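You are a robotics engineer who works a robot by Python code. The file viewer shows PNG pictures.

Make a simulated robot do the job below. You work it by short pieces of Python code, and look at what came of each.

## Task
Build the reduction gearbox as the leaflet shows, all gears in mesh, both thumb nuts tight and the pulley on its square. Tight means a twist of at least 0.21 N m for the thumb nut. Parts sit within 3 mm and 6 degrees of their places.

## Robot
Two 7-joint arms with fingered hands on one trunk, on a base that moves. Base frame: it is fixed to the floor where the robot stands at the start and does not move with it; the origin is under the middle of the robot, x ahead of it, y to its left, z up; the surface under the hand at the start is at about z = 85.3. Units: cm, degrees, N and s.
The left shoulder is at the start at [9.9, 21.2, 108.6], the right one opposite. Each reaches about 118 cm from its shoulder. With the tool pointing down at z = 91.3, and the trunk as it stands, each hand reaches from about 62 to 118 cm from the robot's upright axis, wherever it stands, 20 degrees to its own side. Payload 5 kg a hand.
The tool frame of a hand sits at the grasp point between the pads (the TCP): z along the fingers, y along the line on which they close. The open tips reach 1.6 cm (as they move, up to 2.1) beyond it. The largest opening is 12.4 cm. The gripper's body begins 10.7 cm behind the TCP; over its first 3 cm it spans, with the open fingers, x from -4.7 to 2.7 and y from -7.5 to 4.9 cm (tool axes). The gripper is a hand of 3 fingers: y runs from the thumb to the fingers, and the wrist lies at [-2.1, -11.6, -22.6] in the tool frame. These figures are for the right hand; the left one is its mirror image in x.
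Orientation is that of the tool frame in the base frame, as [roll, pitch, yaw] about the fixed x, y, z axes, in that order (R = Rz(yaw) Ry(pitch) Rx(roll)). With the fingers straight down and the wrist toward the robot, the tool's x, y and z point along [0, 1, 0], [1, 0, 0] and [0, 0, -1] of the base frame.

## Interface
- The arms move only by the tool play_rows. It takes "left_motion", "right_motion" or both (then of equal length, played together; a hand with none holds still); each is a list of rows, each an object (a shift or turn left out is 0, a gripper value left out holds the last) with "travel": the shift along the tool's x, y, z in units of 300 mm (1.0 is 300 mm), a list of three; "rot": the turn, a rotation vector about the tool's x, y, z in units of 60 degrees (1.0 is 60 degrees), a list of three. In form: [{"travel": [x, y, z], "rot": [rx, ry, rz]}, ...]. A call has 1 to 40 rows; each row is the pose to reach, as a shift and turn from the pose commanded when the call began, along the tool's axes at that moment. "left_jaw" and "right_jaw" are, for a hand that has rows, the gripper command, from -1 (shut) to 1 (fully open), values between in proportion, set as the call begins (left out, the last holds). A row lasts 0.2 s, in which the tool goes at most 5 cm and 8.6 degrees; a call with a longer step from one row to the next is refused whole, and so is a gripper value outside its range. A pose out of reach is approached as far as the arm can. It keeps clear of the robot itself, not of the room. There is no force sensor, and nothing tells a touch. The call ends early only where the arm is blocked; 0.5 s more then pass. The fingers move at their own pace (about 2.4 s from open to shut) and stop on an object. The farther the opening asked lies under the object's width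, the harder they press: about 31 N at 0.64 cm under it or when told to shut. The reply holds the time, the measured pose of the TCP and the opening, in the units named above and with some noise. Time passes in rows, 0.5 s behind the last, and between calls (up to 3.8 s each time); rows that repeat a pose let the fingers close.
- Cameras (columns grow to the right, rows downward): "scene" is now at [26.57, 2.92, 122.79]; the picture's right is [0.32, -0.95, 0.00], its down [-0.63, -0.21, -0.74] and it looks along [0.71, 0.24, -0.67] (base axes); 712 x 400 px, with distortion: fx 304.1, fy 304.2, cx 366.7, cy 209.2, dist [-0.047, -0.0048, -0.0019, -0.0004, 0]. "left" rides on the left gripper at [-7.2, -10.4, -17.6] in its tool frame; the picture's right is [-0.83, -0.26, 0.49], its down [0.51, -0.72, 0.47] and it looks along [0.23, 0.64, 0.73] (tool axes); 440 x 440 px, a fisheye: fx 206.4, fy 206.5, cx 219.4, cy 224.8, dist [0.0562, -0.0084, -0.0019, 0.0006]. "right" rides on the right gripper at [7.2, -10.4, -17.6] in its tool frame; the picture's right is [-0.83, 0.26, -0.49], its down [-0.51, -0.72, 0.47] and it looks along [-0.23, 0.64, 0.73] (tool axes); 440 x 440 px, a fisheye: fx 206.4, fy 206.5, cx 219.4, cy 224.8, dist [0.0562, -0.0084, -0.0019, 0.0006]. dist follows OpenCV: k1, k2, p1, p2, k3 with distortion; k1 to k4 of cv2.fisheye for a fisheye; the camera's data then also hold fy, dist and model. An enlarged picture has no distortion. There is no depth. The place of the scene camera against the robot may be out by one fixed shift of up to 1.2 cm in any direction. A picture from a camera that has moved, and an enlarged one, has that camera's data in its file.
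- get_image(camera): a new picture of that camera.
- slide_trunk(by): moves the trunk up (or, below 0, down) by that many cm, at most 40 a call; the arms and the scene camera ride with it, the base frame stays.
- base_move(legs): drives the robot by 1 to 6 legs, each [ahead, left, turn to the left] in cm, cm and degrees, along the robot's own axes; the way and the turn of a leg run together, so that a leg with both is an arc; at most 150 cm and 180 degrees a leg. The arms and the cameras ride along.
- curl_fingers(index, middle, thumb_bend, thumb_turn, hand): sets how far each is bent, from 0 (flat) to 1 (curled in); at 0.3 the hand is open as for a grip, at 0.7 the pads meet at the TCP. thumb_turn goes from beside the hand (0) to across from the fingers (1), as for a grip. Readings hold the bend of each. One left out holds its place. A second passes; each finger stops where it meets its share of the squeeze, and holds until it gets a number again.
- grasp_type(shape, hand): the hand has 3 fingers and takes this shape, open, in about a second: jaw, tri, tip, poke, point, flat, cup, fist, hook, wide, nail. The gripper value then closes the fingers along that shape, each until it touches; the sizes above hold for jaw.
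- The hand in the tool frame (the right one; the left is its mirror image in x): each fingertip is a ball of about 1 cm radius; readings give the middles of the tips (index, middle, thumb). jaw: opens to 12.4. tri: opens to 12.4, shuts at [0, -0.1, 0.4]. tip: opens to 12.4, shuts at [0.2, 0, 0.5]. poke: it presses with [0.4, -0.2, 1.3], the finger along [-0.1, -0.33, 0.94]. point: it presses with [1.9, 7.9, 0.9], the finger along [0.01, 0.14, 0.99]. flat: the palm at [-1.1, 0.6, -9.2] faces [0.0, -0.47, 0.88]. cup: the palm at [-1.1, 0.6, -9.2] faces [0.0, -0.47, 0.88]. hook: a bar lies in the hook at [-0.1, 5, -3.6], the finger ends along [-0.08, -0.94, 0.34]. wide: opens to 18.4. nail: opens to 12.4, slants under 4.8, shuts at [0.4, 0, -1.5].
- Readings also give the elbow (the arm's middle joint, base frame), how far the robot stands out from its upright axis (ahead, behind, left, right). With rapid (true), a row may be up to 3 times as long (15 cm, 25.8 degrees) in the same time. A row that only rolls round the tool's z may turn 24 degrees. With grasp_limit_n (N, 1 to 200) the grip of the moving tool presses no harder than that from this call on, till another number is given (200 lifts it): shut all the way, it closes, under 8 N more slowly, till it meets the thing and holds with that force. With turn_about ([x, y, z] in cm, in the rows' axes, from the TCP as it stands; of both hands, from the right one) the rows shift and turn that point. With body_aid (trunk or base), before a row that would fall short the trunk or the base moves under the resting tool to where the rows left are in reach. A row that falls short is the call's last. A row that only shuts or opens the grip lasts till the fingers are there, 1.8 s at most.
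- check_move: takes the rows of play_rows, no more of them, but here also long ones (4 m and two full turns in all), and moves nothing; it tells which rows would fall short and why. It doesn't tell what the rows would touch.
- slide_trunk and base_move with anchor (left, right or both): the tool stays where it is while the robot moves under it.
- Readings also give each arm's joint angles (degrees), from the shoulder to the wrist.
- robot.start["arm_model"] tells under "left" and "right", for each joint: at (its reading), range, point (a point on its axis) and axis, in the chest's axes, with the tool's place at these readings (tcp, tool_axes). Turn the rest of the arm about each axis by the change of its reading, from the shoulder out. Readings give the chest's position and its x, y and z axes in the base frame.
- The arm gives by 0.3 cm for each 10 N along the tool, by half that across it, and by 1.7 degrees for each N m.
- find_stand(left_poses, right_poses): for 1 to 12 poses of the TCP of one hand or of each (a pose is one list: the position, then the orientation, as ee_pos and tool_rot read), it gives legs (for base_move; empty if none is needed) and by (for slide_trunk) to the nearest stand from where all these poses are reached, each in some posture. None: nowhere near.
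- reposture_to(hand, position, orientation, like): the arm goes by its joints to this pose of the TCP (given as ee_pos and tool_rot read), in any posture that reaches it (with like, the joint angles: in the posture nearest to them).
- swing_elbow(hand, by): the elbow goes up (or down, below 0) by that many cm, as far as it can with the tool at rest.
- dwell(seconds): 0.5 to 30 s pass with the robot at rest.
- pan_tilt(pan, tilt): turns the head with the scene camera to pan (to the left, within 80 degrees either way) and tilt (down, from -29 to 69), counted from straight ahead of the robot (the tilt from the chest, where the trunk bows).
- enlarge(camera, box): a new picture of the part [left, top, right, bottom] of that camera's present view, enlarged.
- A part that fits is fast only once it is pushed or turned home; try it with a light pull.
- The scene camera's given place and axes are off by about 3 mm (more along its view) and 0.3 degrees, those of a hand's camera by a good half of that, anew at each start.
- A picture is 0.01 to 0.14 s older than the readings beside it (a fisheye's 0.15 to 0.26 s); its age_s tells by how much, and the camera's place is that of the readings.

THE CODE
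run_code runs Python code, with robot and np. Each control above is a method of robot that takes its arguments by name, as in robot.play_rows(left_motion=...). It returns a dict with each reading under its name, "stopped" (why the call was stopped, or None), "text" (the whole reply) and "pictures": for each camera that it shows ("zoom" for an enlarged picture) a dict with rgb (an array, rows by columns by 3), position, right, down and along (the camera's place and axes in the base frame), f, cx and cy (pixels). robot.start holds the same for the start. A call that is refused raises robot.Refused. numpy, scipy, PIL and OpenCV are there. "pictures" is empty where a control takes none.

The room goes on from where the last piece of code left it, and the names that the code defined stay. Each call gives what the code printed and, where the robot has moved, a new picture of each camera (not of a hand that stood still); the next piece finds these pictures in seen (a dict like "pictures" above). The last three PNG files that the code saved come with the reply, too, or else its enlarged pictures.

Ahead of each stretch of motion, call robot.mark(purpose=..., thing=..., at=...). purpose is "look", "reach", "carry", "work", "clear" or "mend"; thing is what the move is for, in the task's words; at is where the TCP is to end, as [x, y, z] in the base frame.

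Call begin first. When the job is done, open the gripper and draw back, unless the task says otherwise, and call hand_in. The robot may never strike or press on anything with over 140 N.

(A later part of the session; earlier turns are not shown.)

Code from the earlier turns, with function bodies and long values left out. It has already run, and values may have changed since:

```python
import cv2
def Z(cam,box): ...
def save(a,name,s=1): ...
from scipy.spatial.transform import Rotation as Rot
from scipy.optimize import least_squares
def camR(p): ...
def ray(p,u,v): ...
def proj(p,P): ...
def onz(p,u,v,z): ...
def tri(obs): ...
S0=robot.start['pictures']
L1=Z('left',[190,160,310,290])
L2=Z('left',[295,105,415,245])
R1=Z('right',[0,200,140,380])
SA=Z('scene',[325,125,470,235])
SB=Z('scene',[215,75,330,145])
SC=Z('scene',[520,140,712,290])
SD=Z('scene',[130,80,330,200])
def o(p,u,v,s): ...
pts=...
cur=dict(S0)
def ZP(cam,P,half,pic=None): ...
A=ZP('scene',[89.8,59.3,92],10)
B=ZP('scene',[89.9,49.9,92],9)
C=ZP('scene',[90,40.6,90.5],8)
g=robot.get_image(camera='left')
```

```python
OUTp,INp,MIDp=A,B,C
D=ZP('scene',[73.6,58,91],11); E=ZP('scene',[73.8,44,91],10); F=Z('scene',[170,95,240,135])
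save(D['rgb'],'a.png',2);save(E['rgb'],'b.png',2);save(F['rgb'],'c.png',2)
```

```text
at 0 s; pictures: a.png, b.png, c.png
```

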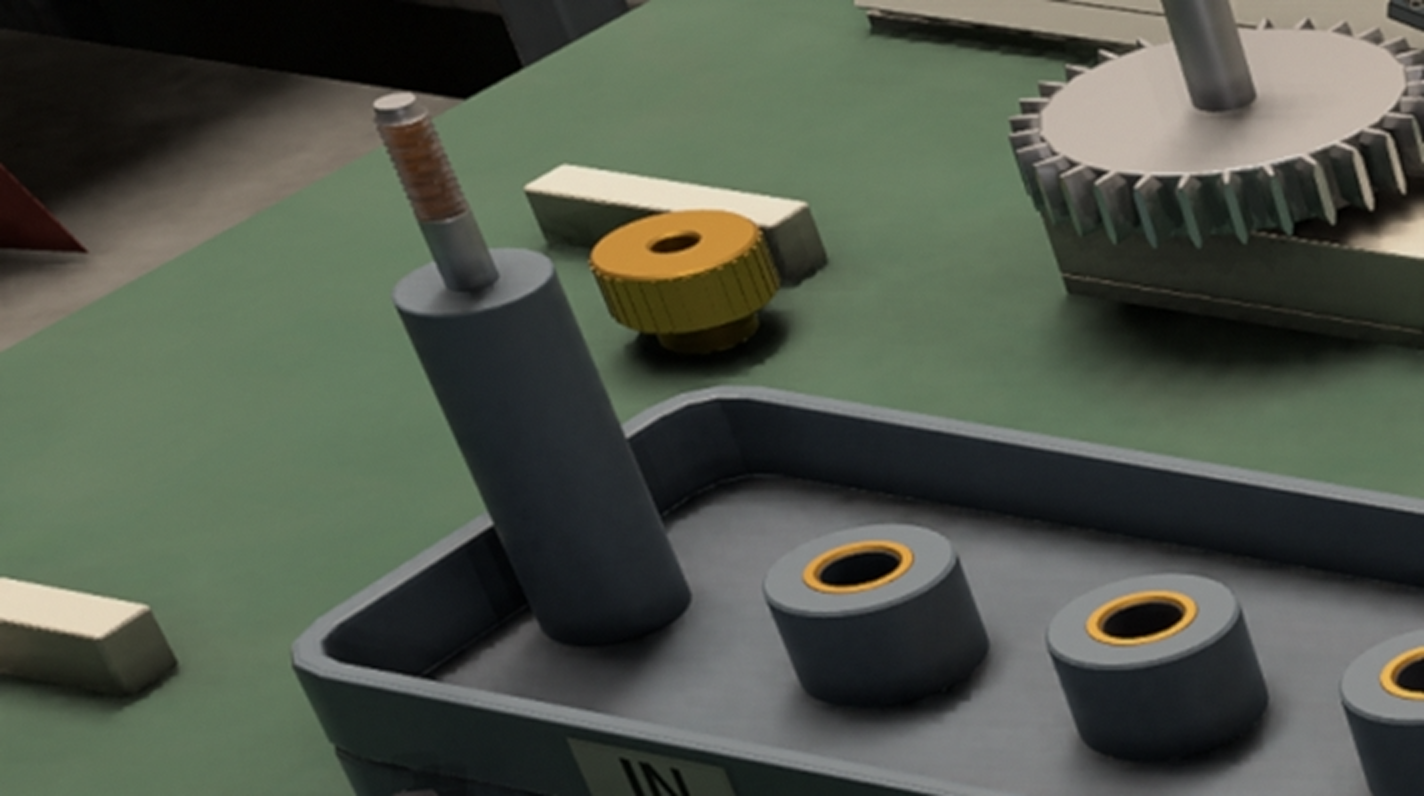

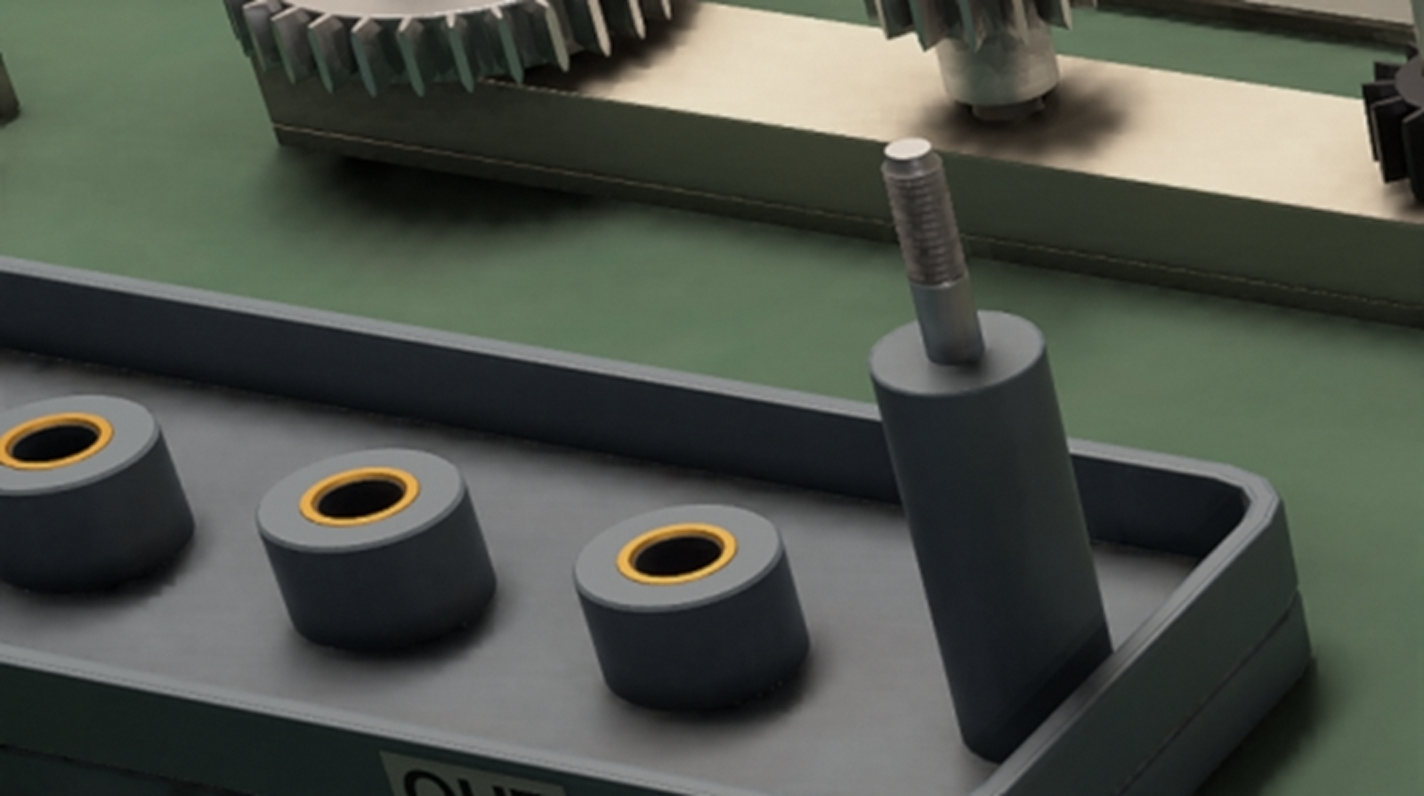

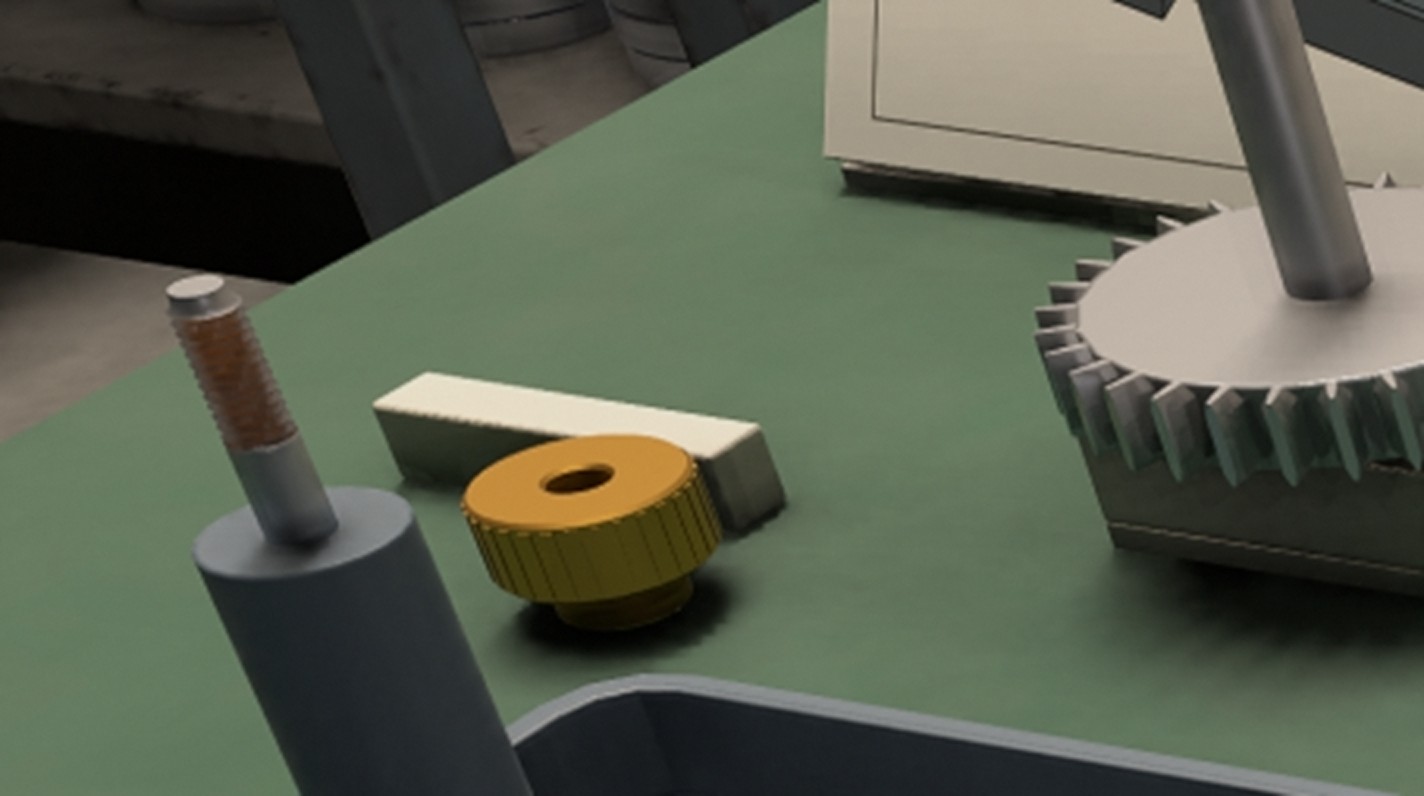

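```python
LA=ZP('left',[73.75,50.7,88.7],9); LB=ZP('left',[73.9,42,92],7); LC=ZP('left',[90,45,92],9)
save(LA['rgb'],'a.png',2);save(LB['rgb'],'b.png',2);save(LC['rgb'],'c.png',2)
for q in (LA,LB,LC): print(q['f'])
```

```text
1187.7
1378.2
1328.0
at 0 s; pictures: a.png, b.png, c.png
```

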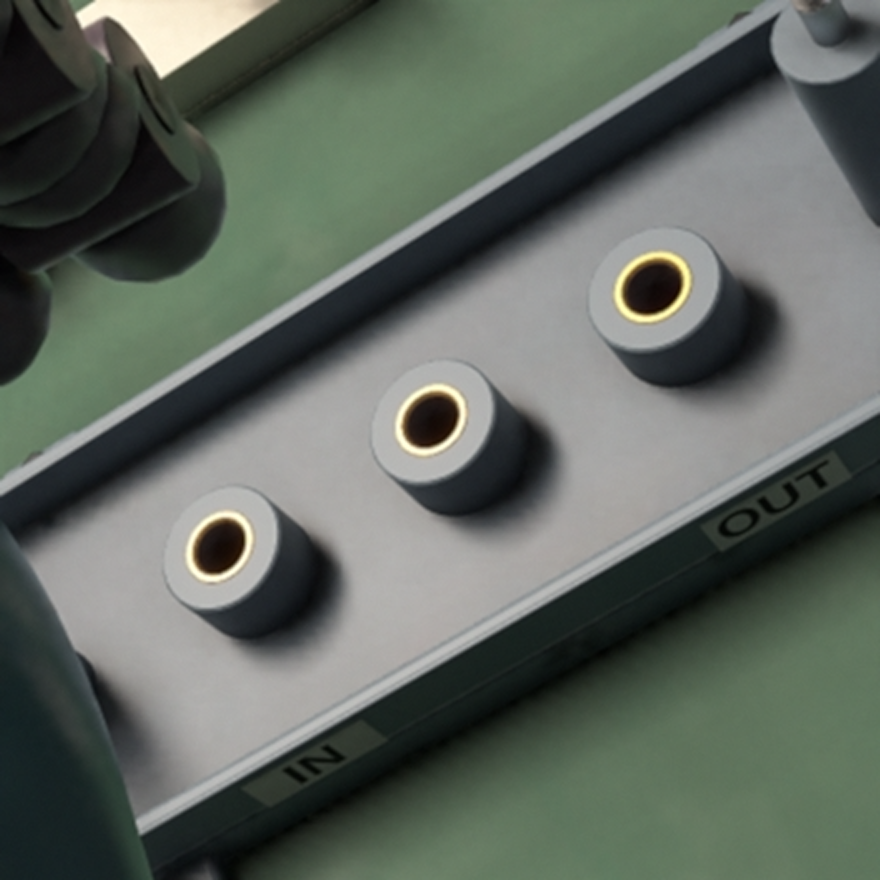

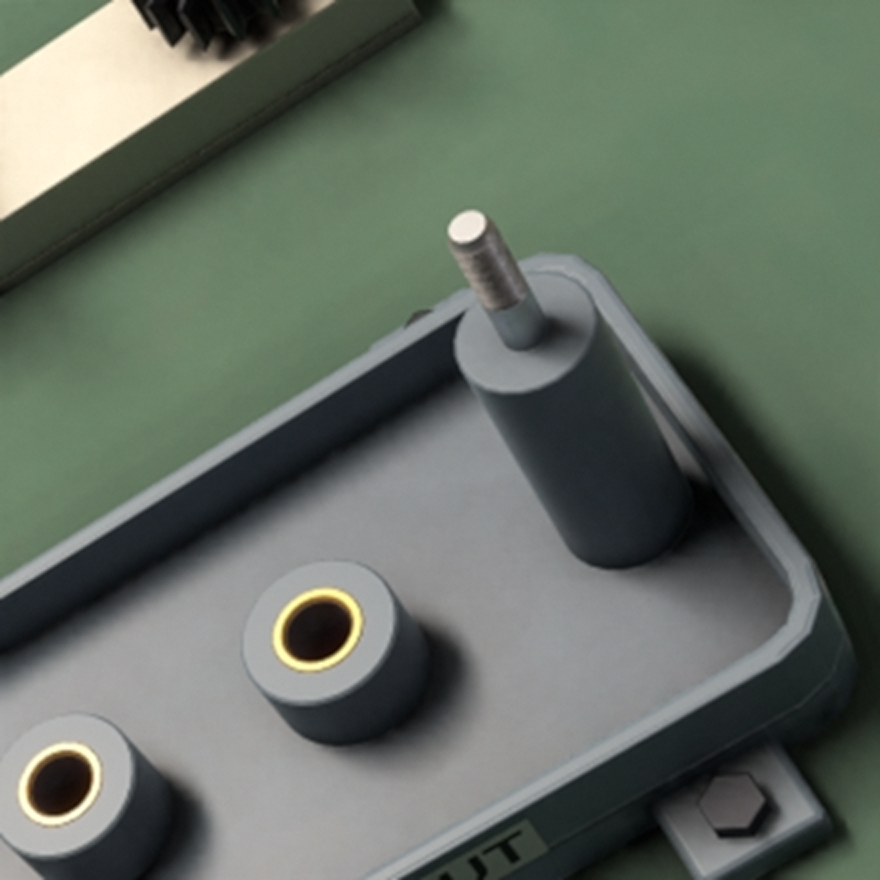

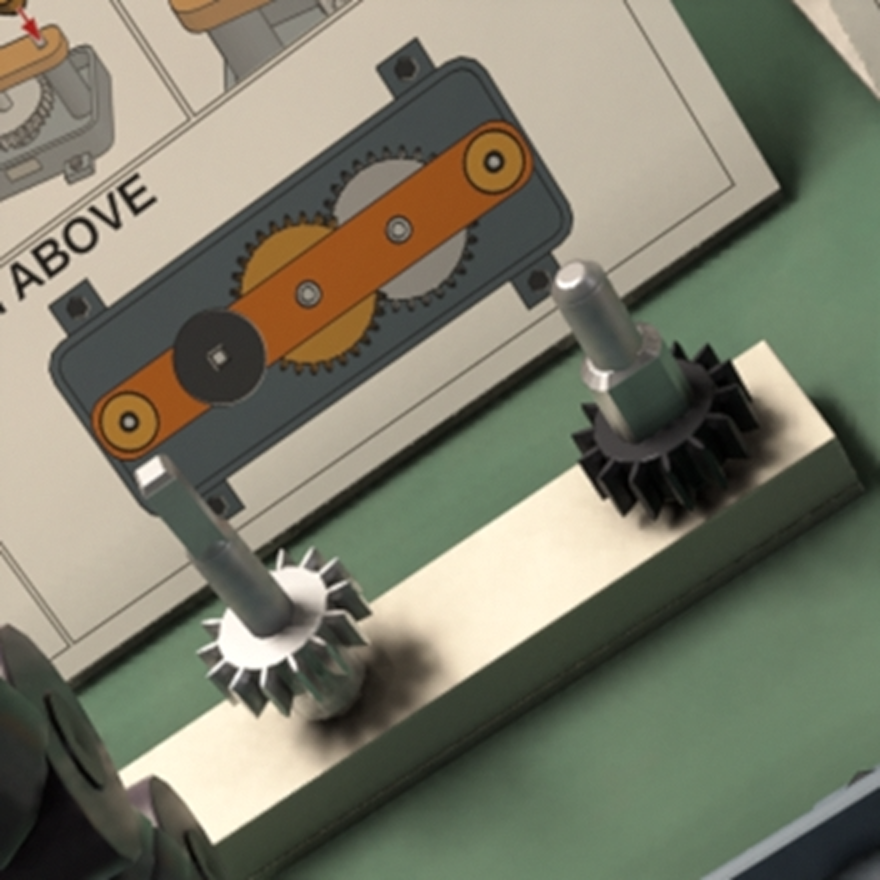

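```python
OBS=[]  # (name, cam, pic, u, v, sigma_px)
def add(name,cam,p,u,v,s=2,sig=1.0):
    OBS.append((name,cam,p,(u+.5)/s-.5,(v+.5)/s-.5,sig))
for k,(a,b,c) in {'bar1':((255,201),(96,548),(223,89)),'bar2':((399,224),(179,494),(297,116)),'bar3':((541,246),(264,440),(364,140)),'bar4':((690,269),(352,383),(425,162)),'bar5':((849,295),(449,320),(484,184)),'pulley':((598,474),(552,487),(274,297)),'wheel':((773,106),(248,291),(513,86))}.items():
    add(k,'scene',SA,*a,s=1.6); add(k,'left',L2,*b); add(k,'right',R1,*c)
add('nutR','scene',SC,316,408,1.6); add('nutR','right',R1,598,391)
add('bIN','scene',D,859,566);add('bMID','scene',D,1142,618);add('bMID','scene',E,359,496);add('bOUT','scene',E,677,553)
add('bIN','left',LA,219,546);add('bMID','left',LA,431,419);add('bOUT','left',LA,653,287);add('bOUT','left',LB,318,629)
add('studR','scene',E,908,149);add('studR','left',LB,467,227)
add('postR','scene',E,957,352);add('postR','left',LB,526,332)
add('inTop','scene',INp,652,112);add('inTop','left',LC,151,471)
add('midTop','scene',MIDp,672,130);add('midTop','left',LC,571,276)
add('rackA','scene',MIDp,1044,605);add('rackA','left',LC,765,340)
add('rackB','scene',MIDp,907,755);add('rackB','left',LC,834,435)
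CAL={'scene':np.zeros(9),'left':np.zeros(6),'right':np.zeros(6)}
def corr(p,cam,cal=None):
    c=(cal or CAL)[cam]; q=dict(p); R=camR(p)
    U,_,Vt=np.linalg.svd(R);R=U@Vt
    R2=Rot.from_rotvec(np.radians(c[3:6])).as_matrix()@R
    q['position']=np.array(p['position'])+R.T@c[:3]+(c[6:9] if cam=='scene' else 0)
    q['right'],q['down'],q['along']=R2
    return q
PT={}
def BA(extra=None,verbose=True):
    names=sorted({o[0] for o in OBS})
    for n in names:
        if n not in PT: PT[n]=tri([(corr(p,c),u,v) for (m,c,p,u,v,s) in OBS if m==n])[0]
    x0=np.concatenate([CAL['scene'],CAL['left'],CAL['right']]+[PT[n] for n in names])
    def un(x): return {'scene':x[:9],'left':x[9:15],'right':x[15:21]},{n:x[21+3*i:24+3*i] for i,n in enumerate(names)}
    def f(x):
        cal,P=un(x); r=[]; cache={}
        for n,c,p,u,v,s in OBS:
            if id(p) not in cache: cache[id(p)]=corr(p,c,cal)
            r+=list((proj(cache[id(p)],P[n])-[u,v])/s)
        r+=list(cal['scene']/np.array([.2,.2,.35,.2,.2,.2,.5,.5,.5]))
        for c in('left','right'): r+=list(cal[c]/np.array([.12,.12,.18,.12,.12,.12]))
        if extra: r+=list(extra(P))
        return np.array(r)
    s=least_squares(f,x0); cal,P=un(s.x); CAL.update(cal); PT.update(P)
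    r=f(s.x)
    if verbose:
        for c in CAL: print(c,CAL[c])
        for n in names:
            print(n,PT[n],[ (o[1][0],np.round(r[2*i:2*i+2]*o[5],1).tolist()) for i,o in enumerate(OBS) if o[0]==n and np.abs(r[2*i:2*i+2]).max()>1.0])
def ex(P):
    r=[(P['bar%d'%i][2]-P['bar1'][2])/.02 for i in range(2,6)]+[(P['bIN'][2]-P['bOUT'][2])/.02,(P['bMID'][2]-P['bOUT'][2])/.02,(P['rackA'][2]-P['rackB'][2])/.02]
    r+=list((P['studR']-P['postR'])[:2]/.03)
    return r
BA(ex)
```

```text
scene [ 0.07 -0.06  0.1   0.07  0.    0.14  0.53 -0.3   0.15]
left [-0.04  0.01  0.04 -0.01  0.09 -0.05]
right [ 0.    0.05 -0.03  0.05 -0.    0.02]
bIN [74.28 56.28 88.28] []
bMID [74.36 50.8  88.29] []
bOUT [74.45 45.31 88.29] []
bar1 [79.52 25.46 86.53] []
bar2 [79.81 19.78 86.53] []
bar3 [80.08 14.34 86.53] []
bar4 [80.38  8.86 86.53] []
bar5 [80.62  3.17 86.53] []
inTop [90.95 50.1  95.4 ] []
midTop [91.01 40.64 93.44] []
nutR [ 68.29 -17.53  87.18] []
postR [74.51 39.62 92.5 ] []
pulley [67.7   9.27 87.12] []
rackA [93.01 37.7  87.29] []
rackB [89.1  37.6  87.29] []
studR [74.51 39.63 95.49] []
wheel [90.77  7.71 87.79] []
at 0 s; pictures: none, as the robot has not moved
```

```python
def cs(p): return corr(p,'scene')
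def px(u,v,s=2): return (u+.5)/s-.5,(v+.5)/s-.5
def vz(p,u,v,xy,s=2):
    o_,d=ray(p,*px(u,v,s)); t=np.dot(np.array(xy[:2])-o_[:2],d[:2])/np.dot(d[:2],d[:2]); X=o_+t*d
    return round(X[2],2), round(float((d[0]*(X[1]-xy[1])-d[1]*(X[0]-xy[0]))/np.hypot(d[0],d[1])),2)
def oz(p,u,v,z,s=2): return onz(p,*px(u,v,s),z)
# rack line
m=PT['midTop'];i_=PT['inTop']; outxy=2*i_-m; print('out xy',outxy)
print('OUT top',vz(cs(OUTp),568,210,outxy),'gear top',vz(cs(OUTp),678,580,outxy),'shaft r',vz(cs(OUTp),637,577,outxy),vz(cs(OUTp),719,570,outxy),'root',vz(cs(OUTp),446,612,outxy),vz(cs(OUTp),910,545,outxy),'tip',vz(cs(OUTp),403,625,outxy))
print('IN gear top',vz(cs(INp),736,517,i_),'sq bottom',vz(cs(INp),693,305,i_),'collar',vz(cs(INp),693,695,i_),vz(cs(INp),850,690,i_),'collar bottom ctr',vz(cs(INp),776,705,i_),'root',vz(cs(INp),627,525,i_),vz(cs(INp),845,505,i_),'tip',vz(cs(INp),582,538,i_))
print('MID step',vz(cs(MIDp),705,348,m),'gear top',vz(cs(MIDp),726,503,m),'shaft',vz(cs(MIDp),628,190,m),vz(cs(MIDp),733,180,m),'key',vz(cs(MIDp),625,365,m),vz(cs(MIDp),790,355,m))
print('key flat',oz(cs(MIDp),645,512,89.6),oz(cs(MIDp),748,528,89.6))
sl=2*PT['bMID']-PT['studR']; print('studL',sl, vz(cs(D),394,101,sl), vz(cs(D),474,283,sl),'thread start',vz(cs(D),444,212,sl),'stud r',vz(cs(D),445,280,sl),vz(cs(D),497,272,sl))
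print('nutL',oz(cs(F),578,479,87.2),oz(cs(F),463,500,87.2),oz(cs(F),697,460,87.2))
n=oz(cs(F),578,479,87.2); print(vz(cs(F),463,500,n),vz(cs(F),697,465,n),vz(cs(F),605,553,n),vz(cs(F),624,600,n),vz(cs(F),555,608,n))
print('key stock',oz(cs(F),374,407,86.5),oz(cs(F),428,373,86.5),oz(cs(F),760,424,86.5),oz(cs(F),710,458,86.5))
print('leaflet foot',oz(cs(OUTp),228,492,85.3),oz(corr(LC,'left'),780,198,85.3))
print('bush r',vz(cs(E),617,563,PT['bOUT']),vz(cs(E),738,543,PT['bOUT']),vz(cs(E),634,560,PT['bOUT']),vz(cs(E),722,547,PT['bOUT']))
W1=ZP('scene',[90.8,7.7,87],7); W2=ZP('right',[90.8,7.7,87],6); W3=ZP('scene',[67.7,9.3,86.5],6)
save(W1['rgb'],'a.png',2);save(W2['rgb'],'b.png',2);save(W3['rgb'],'c.png',2)
```

```text
out xy [90.88 59.56 97.36]
OUT top (np.float64(94.66), 1.27) gear top (np.float64(89.16), 1.27) shaft r (np.float64(89.31), 1.82) (np.float64(89.21), 0.67) root (np.float64(89.32), 4.55) (np.float64(89.16), -2.1) tip (np.float64(89.25), 5.18)
IN gear top (np.float64(90.16), 0.05) sq bottom (np.float64(92.97), 0.01) collar (np.float64(87.85), 1.09) (np.float64(87.63), -0.92) collar bottom ctr (np.float64(87.56), 0.07) root (np.float64(90.25), 1.43) (np.float64(90.15), -1.35) tip (np.float64(90.16), 2.02)
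MID step (np.float64(90.91), -0.02) gear top (np.float64(89.03), -0.01) shaft (np.float64(92.81), 0.57) (np.float64(92.82), -0.6) key (np.float64(90.79), 0.9) (np.float64(90.74), -0.97)
key flat [89.44 40.77 89.6 ] [89.45 39.46 89.6 ]
studL [74.2  61.96 81.09] (np.float64(95.43), 0.03) (np.float64(92.4), 0.02) thread start (np.float64(93.6), 0.0) stud r (np.float64(92.55), 0.39) (np.float64(92.49), -0.36)
nutL [84.8  69.73 87.2 ] [83.75 70.78 87.2 ] [85.83 68.58 87.2 ]
(np.float64(87.25), 1.48) (np.float64(87.06), -1.51) (np.float64(86.1), 0.03) (np.float64(85.38), 0.03) (np.float64(85.49), 0.9)
key stock [86.9  75.56 86.5 ] [88.08 75.67 86.5 ] [88.24 69.84 86.5 ] [87.09 69.74 86.5 ]
leaflet foot [97.77 76.75 85.3 ] [99.39 35.3  85.3 ]
bush r (np.float64(88.34), 0.85) (np.float64(88.27), -0.86) (np.float64(88.33), 0.61) (np.float64(88.26), -0.62)
at 0 s; pictures: a.png, b.png, c.png
```

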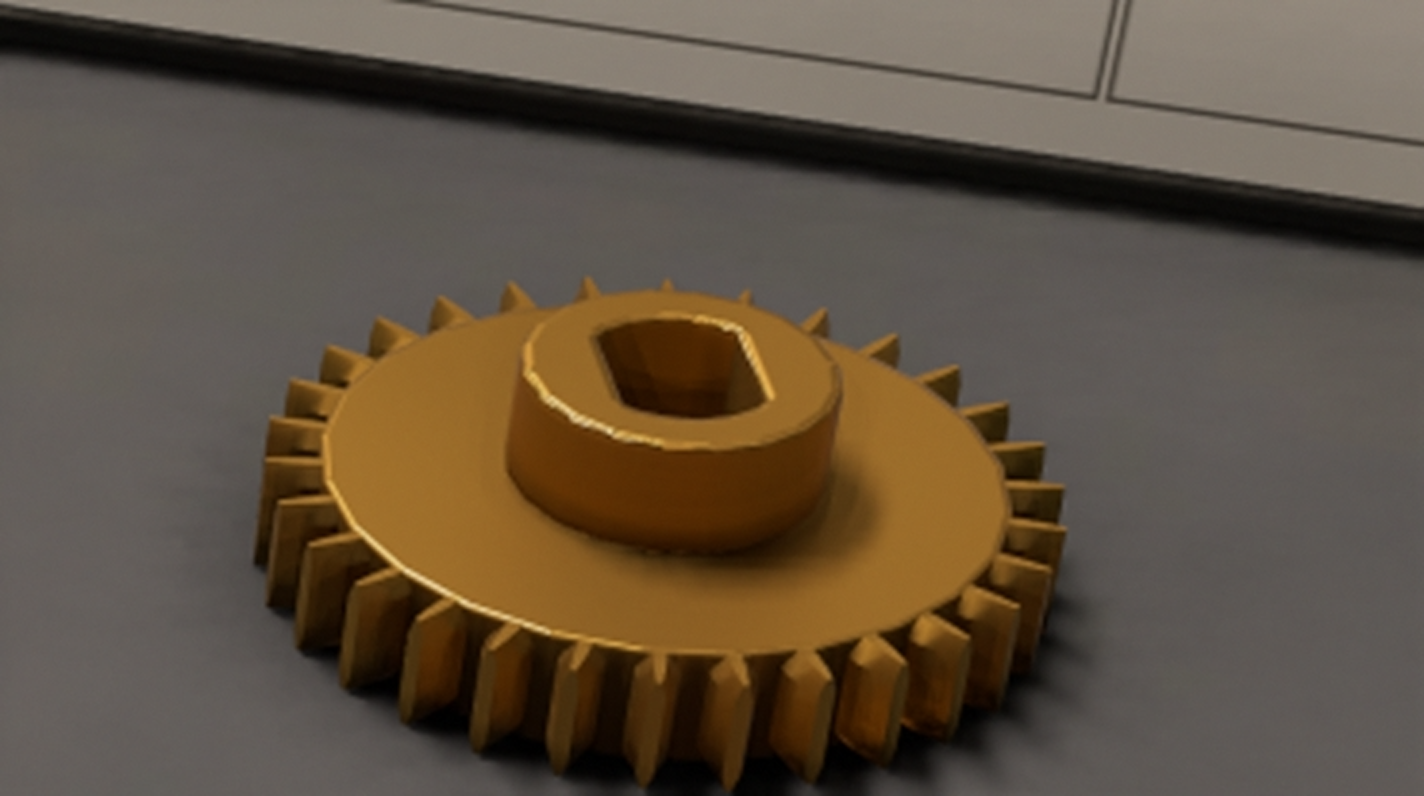

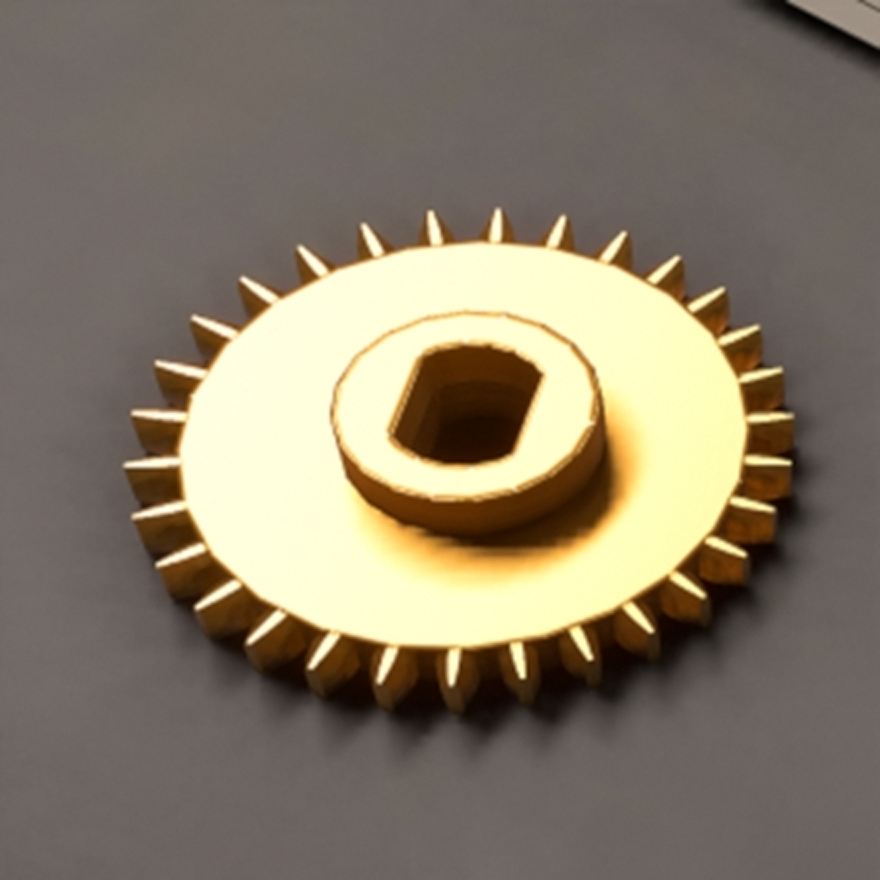

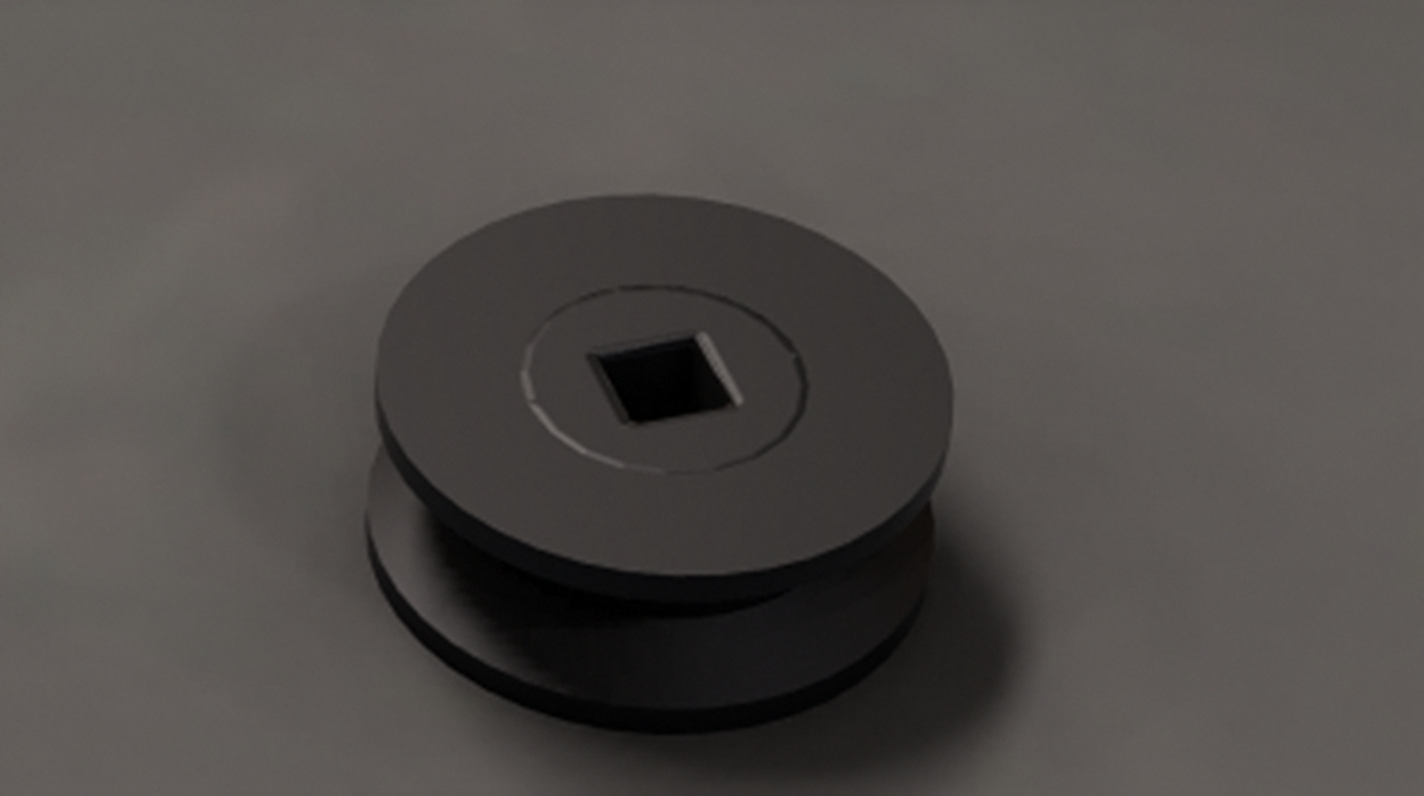

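```python
def ang(a,b): return round(float(np.degrees(np.arctan2(b[1]-a[1],b[0]-a[0]))),1)
zz=87.79
c=[oz(cs(W1),*q,zz) for q in [(591,334),(618,403),(775,402),(745,329)]]; print(c,ang(c[1],c[0]),ang(c[2],c[3]))
c=[oz(corr(W2,'right'),*q,zz) for q in [(420,356),(387,435),(516,452),(546,374)]]; print(c,ang(c[1],c[0]),ang(c[2],c[3]))
w=PT['wheel']; print('hub r',vz(cs(W1),522,365,w),vz(cs(W1),842,375,w),'disc top',vz(cs(W1),667,478,w),'tip',vz(cs(W1),1066,525,w))
c=[oz(cs(W3),*q,87.12) for q in [(586,354),(625,426),(745,404),(704,331)]]; print(c,ang(c[1],c[0]),ang(c[2],c[3]),ang(c[2],c[1]),ang(c[3],c[0]))
w=PT['pulley']; print('pulley r',vz(cs(W3),376,380,w),vz(cs(W3),953,395,w),vz(cs(W3),650,545,w))
# output shaft on the rack line
d=(i_-m)[:2]; d/=np.linalg.norm(d)
for t in np.arange(20,21.2,.2):
    xy=m[:2]+d*t; print(round(t,1),xy,vz(cs(OUTp),568,210,xy),vz(cs(OUTp),678,580,xy))
print('bar',ang(PT['bar5'],PT['bar1']),'housing',ang(PT['bOUT'],PT['bIN']),np.linalg.norm(PT['bar5']-PT['bar1']),np.linalg.norm(PT['bar4']-PT['bar2']),np.linalg.norm(PT['bIN']-PT['bOUT']))
print('bar width',oz(cs(SA),545,221,86.53,1.6),oz(cs(SA),537,275,86.53,1.6))
AM=robot.start['arm_model']
def fk(h,q,full=False):
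    a=AM[h]; R=np.eye(3); t=np.zeros(3); P=[];AX=[]
    for i in range(7):
        p=np.array(a['point'][i]); ax=np.array(a['axis'][i]); ax=ax/np.linalg.norm(ax)
        P.append(R@p+t);AX.append(R@ax)
        Ri=Rot.from_rotvec(ax*np.radians(q[i]-a['at'][i])).as_matrix()
        t=R@(p-Ri@p)+t; R=R@Ri
    T=R@np.array(a['tcp'])+t; RR=R@np.array(a['tool_axes']).T
    return (T,RR,np.array(P),np.array(AX)) if full else (T,RR)
def Rtool(yaw,tilt=0):  # yaw 0: tool y along +x
    return Rot.from_euler('xyz',[180,0,90+yaw],degrees=True).as_matrix()
CH=(np.array(robot.start['chest position']),np.array(robot.start['chest axes']).T)
def ik(h,P,R,q0,ch=None,marg=2):
    cp,cR=ch or CH; Pc=cR.T@(np.array(P)-cp); Rc=cR.T@R
    rg=np.array(AM[h]['range']); q=np.array(q0,float)
    lo,hi=rg[:,0]+marg,rg[:,1]-marg
    for it in range(80):
        T,RR,PP,AX=fk(h,q,True)
        e=np.concatenate([Pc-T,30*Rot.from_matrix(Rc@RR.T).as_rotvec()])
        if np.linalg.norm(e)<.02: break
        J=np.concatenate([np.cross(AX,T-PP),30*AX],1).T
        free=np.ones(7,bool)
        for k in range(3):
            Jf=J*free; dq=np.degrees(Jf.T@np.linalg.solve(Jf@Jf.T+.5*np.eye(6),e))
            bad=((q<=lo)&(dq<0))|((q>=hi)&(dq>0))
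            if not bad.any(): break
            free&=~bad
        dq*=min(1,10/max(np.abs(dq).max(),1e-9)); q=np.clip(q+dq,lo,hi)
    return q,np.linalg.norm(e)
def yawrange(h,P,ch=None):
    q0,e=ik(h,P,Rtool(0),AM[h]['at'],ch); out=[]
    if e>.1: return None
    for sg in(-1,1):
        q=q0;y=0
        while abs(y)<200:
            q2,e=ik(h,P,Rtool(y+sg*10),q,ch)
            if e>.1:break
            q=q2;y+=sg*10
        out.append(y)
    return out,np.round(q0)
for h in('left','right'):
  for dy in(0,25):
    ch=(CH[0]+[0,dy,0],CH[1])
    for n,P in dict(studL=[74.2,62,95],studR=[74.5,39.6,95],outsh=[90.9,61,93],wheel=[90.8,7.7,87.3],bar=[80,14.3,86.5],pul=[67.7,9.3,86.5],nutR=[68.3,-17.5,86.7],nutL=[84.8,69.7,86.7]).items():
        print(h,dy,n,yawrange(h,P,ch))
```

```text
[array([91.1 ,  8.62, 87.79]), array([89.84,  8.13, 87.79]), array([90.35,  6.67, 87.79]), array([91.69,  7.18, 87.79])] 20.9 20.6
[array([91.13,  8.66, 87.79]), array([89.9 ,  8.19, 87.79]), array([90.49,  6.77, 87.79]), array([91.72,  7.25, 87.79])] 20.9 21.2
hub r (np.float64(87.6), 1.49) (np.float64(87.92), -1.6) disc top (np.float64(86.53), -0.1) tip (np.float64(86.7), -4.01)
[array([67.86,  9.98, 87.12]), array([67.09,  9.46, 87.12]), array([67.67,  8.59, 87.12]), array([68.46,  9.12, 87.12])] 34.0 33.9 123.6 124.7
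pulley r (np.float64(86.95), 2.39) (np.float64(87.45), -2.34) (np.float64(85.3), -0.02)
20.0 [90.87 60.64] (np.float64(94.42), 0.47) (np.float64(88.88), 0.48)
20.2 [90.87 60.84] (np.float64(94.38), 0.32) (np.float64(88.82), 0.33)
20.4 [90.87 61.04] (np.float64(94.33), 0.17) (np.float64(88.77), 0.18)
20.6 [90.86 61.24] (np.float64(94.29), 0.03) (np.float64(88.72), 0.03)
20.8 [90.86 61.44] (np.float64(94.24), -0.12) (np.float64(88.66), -0.12)
21.0 [90.86 61.64] (np.float64(94.2), -0.27) (np.float64(88.61), -0.26)
bar 92.8 housing 90.9 22.313624139429827 10.940611326866605 10.971026410855982
bar width [81.74 14.63 86.53] [78.24 14.01 86.53]
left 0 studL ([-150, 180], array([ 15., 107.,  17.,  93.,  99., -47.,  11.]))
left 0 studR ([-190, 140], array([  7., 120.,  24., 112.,  84., -44.,  48.]))
left 0 outsh ([-50, 120], array([-19., 126.,  37.,  65., 119., -41.,  -2.]))
left 0 wheel None
left 0 bar ([-120, 50], array([-18., 145.,  42., 110.,  68., -46.,  84.]))
left 0 pul ([-150, 40], array([-14., 145.,  45., 127.,  61., -55., 101.]))
left 0 nutR None
left 0 nutL ([-50, 140], array([-19., 118.,  33.,  66., 123., -38., -12.]))
left 25 studL ([-190, 130], array([  6., 122.,  25., 114.,  83., -44.,  52.]))
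left 25 studR ([-150, 60], array([ -3., 145.,  37., 117.,  78., -45.,  82.]))
left 25 outsh ([-100, 90], array([-14., 137.,  34.,  87.,  98., -37.,  39.]))
left 25 wheel None
left 25 bar None
left 25 pul None
left 25 nutR None
left 25 nutL ([-130, 140], array([-11., 127.,  28.,  93.,  91., -32.,  38.]))
right 0 studL None
right 0 studR ([-20, 120], array([ 116.,  -18.,  -66.,   70.,   33., -103.,   70.]))
right 0 outsh None
right 0 wheel ([-100, 120], array([104.,  10., -54.,  82.,  30., -93.,  49.]))
right 0 bar ([-120, 200], array([ 101.,    8.,  -58.,   95.,   28., -103.,   60.]))
right 0 pul ([-110, 200], array([  99.,   17.,  -61.,  117.,   33., -112.,   71.]))
right 0 nutR ([-110, 200], array([  84.,   44.,  -38.,  128.,   42., -102.,   53.]))
right 0 nutL None
right 25 studL ([-30, 130], array([ 115.,  -15.,  -65.,   75.,   33., -104.,   71.]))
right 25 studR ([-120, 200], array([ 108.,    9.,  -58.,  102.,   36., -111.,   66.]))
right 25 outsh ([0, 70], array([122., -21., -65.,  40.,  36., -83.,  56.]))
right 25 wheel ([-140, 140], array([ 97.,  31., -42.,  91.,  38., -90.,  36.]))
right 25 bar ([-130, 200], array([ 92.,  32., -44., 109.,  36., -99.,  48.]))
right 25 pul ([-110, 200], array([  85.,   43.,  -40.,  129.,   41., -104.,   55.]))
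right 25 nutR ([-130, 200], array([ 61.,  68., -12., 120.,  59., -81.,  32.]))
right 25 nutL None
at 0 s; pictures: none, as the robot has not moved
```

```python
import time
s=cs(S0['scene'])
for z in (75,85,95): print(z,onz(s,2,88,z),onz(s,160,22,z))
print('floor',onz(s,5,255,0),onz(s,80,175,0))
print('table corner',onz(s,90,168,85.3),onz(s,712,305,85.3))
l=corr(S0['left'],'left')
# steady rest leaflet, top corners
print(tri([(s,365,0),(l,210,77)]),tri([(s,537,11),(l,330,25)]))
def rect(p,C,half,z=None,n=700):
    z=C[2] if z is None else z
    g=(np.arange(n)+.5)/n*2*half-half
    X=C[0]-g[:,None]+0*g[None,:]; Y=C[1]-g[None,:]+0*g[:,None]
    uv=proj(p,np.stack([X.ravel(),Y.ravel(),np.full(n*n,z)],1)).reshape(n,n,2).astype(np.float32)
    return cv2.remap(p['rgb'],uv[...,0],uv[...,1],cv2.INTER_CUBIC)
def unrect(C,half,u,v,n=700): return np.array([C[0]-((v+.5)/n*2*half-half),C[1]-((u+.5)/n*2*half-half)])
def circ(C,r,n=90,a0=0): 
    a=np.radians(a0)+np.arange(n)*2*np.pi/n
    return np.array(C)+r*np.stack([np.cos(a),np.sin(a),0*a],1)
def draw(p,items,s=2):
    im=cv2.resize(p['rgb'],None,fx=s,fy=s,interpolation=cv2.INTER_CUBIC).copy()
    for P,col in items:
        uv=np.atleast_2d(proj(p,P)); uv=(uv+.5)*s-.5
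        for q in uv:
            if np.abs(q).max()<1e4: cv2.circle(im,(int(round(q[0]*16)),int(round(q[1]*16))),20,col,-1,cv2.LINE_AA,4)
    return im
LOG=[]; ST=dict(robot.start)
CMD={h:[np.array(robot.start[h+'_ee_pos'],float),Rtool(0)] for h in('left','right')}
def upd(r):
    ST.update(r); LOG.append({k:v for k,v in r.items() if k!='pictures'})
    for k,v in r.get('pictures',{}).items():
        if k!='zoom': cur[k]=v; LOG[-1]['cam_'+k]={a:b for a,b in v.items() if a!='rgb'}
    return r
def show(r,hs=('left','right')):
    print('t',r.get('time'),'stopped',r.get('stopped'))
    for h in hs:
        if h+'_ee_pos' in r: print(h,r[h+'_ee_pos'],r[h+'_tool_rot'],'open',r[h+'_opening'],'cmd',CMD[h][0],'\n  tips',r[h+'_fingertips'],'q',r[h+'_joint angles'],'elbow',r[h+'_elbow'])
from scipy.interpolate import PchipInterpolator
def yawof(R): return np.degrees(np.arctan2(R[1,1],R[0,1]))
def path(h,wps,v=4.0,w=7.5,n=None,ease=True):
    # wps: list of (pos, R); smooth path through them
    P=[CMD[h][0]]+[np.array(a,float) for a,b in wps]; Rs=[CMD[h][1]]+[b for a,b in wps]
    rv=[np.zeros(3)]
    for a,b in zip(Rs[:-1],Rs[1:]): rv.append(rv[-1]+Rot.from_matrix(b@a.T).as_rotvec())
    d=[max(np.linalg.norm(P[i+1]-P[i])/v,np.degrees(np.linalg.norm(rv[i+1]-rv[i]))/w,1e-3) for i in range(len(wps))]
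    T=np.concatenate([[0],np.cumsum(d)])
    fp=PchipInterpolator(T,np.array(P)); fr=PchipInterpolator(T,np.array(rv))
    N=n or max(1,int(np.ceil(T[-1])))
    while True:
        u=np.arange(1,N+1)/N
        if ease: u=.6*u+.4*(.5-.5*np.cos(np.pi*u))
        out=[(fp(t),Rot.from_rotvec(fr(t)).as_matrix()@Rs[0]) for t in u*T[-1]]
        out[-1]=(P[-1],Rs[-1])
        pp=[(P[0],Rs[0])]+out
        ok=all(np.linalg.norm(a[0]-b[0])<4.9 and np.degrees(Rot.from_matrix(a[1].T@b[1]).magnitude())<8.4 for a,b in zip(pp[:-1],pp[1:]))
        if ok: return out
        N+=1
def rows(h,poses):
    p0,R0=CMD[h]
    return [{'travel':(R0.T@(p-p0)/30).tolist(),'rot':(np.degrees(Rot.from_matrix(R0.T@R).as_rotvec())/60).tolist()} for p,R in poses]
def play(left=None,right=None,lj=None,rj=None,check=False,quiet=False,**kw):
    n=max(len(left or []),len(right or [])); a={}
    for h,ps,j in(('left',left,lj),('right',right,rj)):
        if ps:
            ps=list(ps)+[ps[-1]]*(n-len(ps)); a[h+'_motion']=rows(h,ps)
            if j is not None and not check: a[h+'_jaw']=j
    if check:
        r=robot.check_move(**a); print(n,r['text']); return r
    r=upd(robot.play_rows(**a,**kw))
    for h,ps in(('left',left),('right',right)):
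        if ps: CMD[h]=[np.array(ps[-1][0]),ps[-1][1]]
    if not quiet or r['stopped']: show(r,[h for h,ps in(('left',left),('right',right)) if ps])
    if r['stopped']: print(r['text'])
    return r
def jaw(cm): return float(np.clip(cm/12.4*2-1,-1,1))
print(robot.find_stand(left_poses=[[90.9,61.3,92,180,0,90],[91,40.6,92,180,0,90],[74.4,45.3,92,180,0,90],[84.8,69.7,88,180,0,90]],right_poses=[[90.8,7.7,88,180,0,55],[74.4,50.8,92,180,0,125],[74.4,50.8,93,180,0,90],[68.3,-17.5,88,180,0,90]])['text'])
```

```text
75 [105.99 229.28  75.  ] [248.97 264.14  75.  ]
85 [ 89.56 181.98  85.  ] [202.7  209.56  85.  ]
95 [ 73.12 134.68  95.  ] [156.43 154.99  95.  ]
floor [ 54.97 225.74   0.  ] [125.15 255.72   0.  ]
table corner [59.96 80.4  85.3 ] [ 63.   -39.28  85.3 ]
(array([116.24,  32.8 , 111.66]), [0.03, 0.03]) (array([104.37,  -7.47, 112.97]), [0.37, 0.37])
legs: [[7.5, 15.0, 0.0]]
by: 0.0
at 0 s; pictures: scene
```

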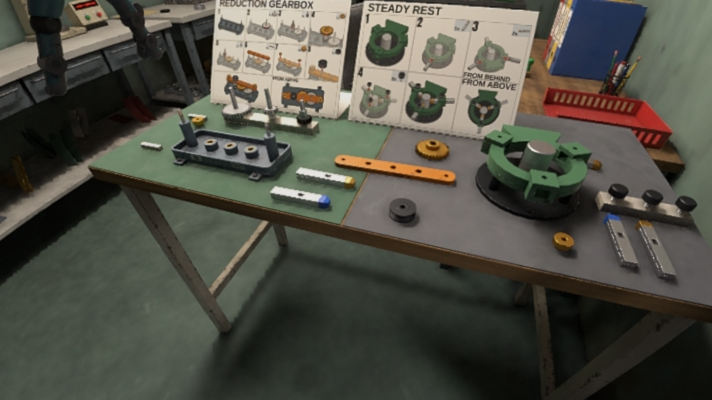

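```python
robot.mark(purpose='reach',thing='output shaft',at=[55.3,73.4,111.6])
r=upd(robot.base_move(legs=[[0,25,0]])); print(r['text'])
for k,v in r['pictures'].items(): print(k,v['position'],v['right'].tolist(),v['along'].tolist())
```

```text
time: 3.0
left_ee_pos: [55.67, 73.32, 111.62]
left_tool_rot: [-179.9, 0.0, 89.8]
left_opening: 12.38
left_shape: jaw
left_bend: [0.3, 0.3, 0.3, 0.97]
left_fingertips: [[-0.95, 7.12, 0.42], [1.54, 7.04, 0.47], [0.02, -7.16, 0.23]]
left_joint angles: [45.5, 86.5, 29.7, 121.0, 88.4, -93.2, 29.3]
left_elbow: [13.56, 93.86, 107.95]
right_ee_pos: [83.4, 7.31, 121.54]
right_tool_rot: [-180.0, 0.0, 89.8]
right_opening: 12.36
right_shape: jaw
right_bend: [0.3, 0.3, 0.3, 0.97]
right_fingertips: [[0.96, 7.13, 0.44], [-1.55, 7.21, 0.49], [-0.08, -7.22, 0.21]]
right_joint angles: [123.7, 26.7, -36.8, 87.8, 49.7, -115.2, 34.9]
right_elbow: [53.64, -15.7, 109.72]
trunk travel left (down, up): [-27.5, 28.8]
robot x, y, heading: [0.06, 25.22, 0.1]
stands out: [92.9, 29.7, 77.0, 50.4]
chest position: [8.33, 24.96, 109.81]
chest axes: [[0.8074, -0.002, -0.59], [0.0032, 1.0, 0.0009], [0.59, -0.0026, 0.8074]]
head pan, tilt: [18.4, 41.8]
at 3 s; pictures: scene, right, left
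```

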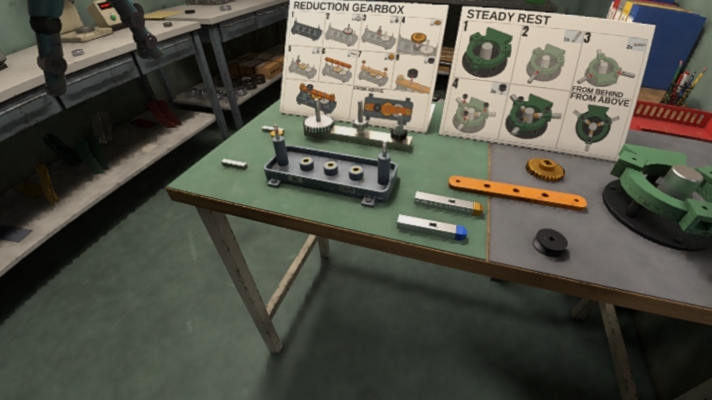

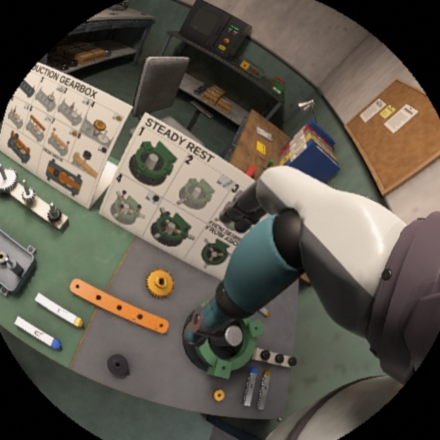

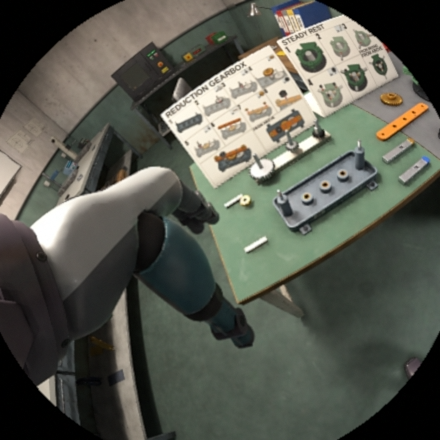

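```python
cur.update(seen)
for k,v in seen.items(): print(k,v['position'],v['right'].tolist(),v['along'].tolist())
A=ZP('scene',[74.35,50.8,91],14.5); B=ZP('scene',[90.9,51,90.5],16); C=ZP('left',[80,52,90],17)
red=(255,0,0)
P=np.array([PT[k] for k in ['bIN','bMID','bOUT','studR','postR','inTop','midTop','rackA','rackB']]+[[90.86,61.27,94.28],[74.2,61.96,95.45]])
save(draw(cs(A),[(P,red)]),'a.png');save(draw(cs(B),[(P,red)]),'b.png');save(draw(corr(C,'left'),[(P,red)],3),'c.png')
for q,c in((A,'scene'),(B,'scene')): print((proj(corr(q,c),P)+.5)*2-.5)
print((proj(corr(C,'left'),P)+.5)*3-.5)
```

```text
scene [ 26.61  27.85 122.79] [0.3129, -0.9498, -0.0009] [0.7075, 0.2336, -0.667]
right [ 72.87  14.65 139.29] [0.259, -0.8316, 0.4913] [0.6407, -0.2328, -0.7316]
left [ 45.14  65.97 129.23] [-0.2636, -0.829, -0.4933] [0.6412, 0.2314, -0.7316]
[[ 468.19  484.58]
 [ 703.82  527.58]
 [ 949.19  571.8 ]
 [1228.33  304.41]
 [1222.16  442.37]
 [ 988.46  -97.04]
 [1375.54   36.75]
 [1491.34  255.68]
 [1461.47  332.76]
 [ 559.65 -108.51]
 [ 168.47  139.12]]
[[ 160.17  833.5 ]
 [ 416.54  880.29]
 [ 683.51  928.4 ]
 [ 987.22  637.47]
 [ 980.5   787.58]
 [ 726.24  200.69]
 [1147.39  346.26]
 [1273.38  584.45]
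 [1240.87  668.32]
 [ 259.68  188.21]
 [-165.92  457.63]]
[[ 495.89  984.23]
 [ 654.85  889.21]
 [ 822.14  788.61]
 [1032.45  479.01]
 [1021.02  568.43]
 [ 366.83  481.48]
 [ 624.28  358.69]
 [ 681.77  434.53]
 [ 751.51  473.01]
 [ 107.39  690.98]
 [ 280.34  951.22]]
at 3 s; pictures: a.png, b.png, c.png
```

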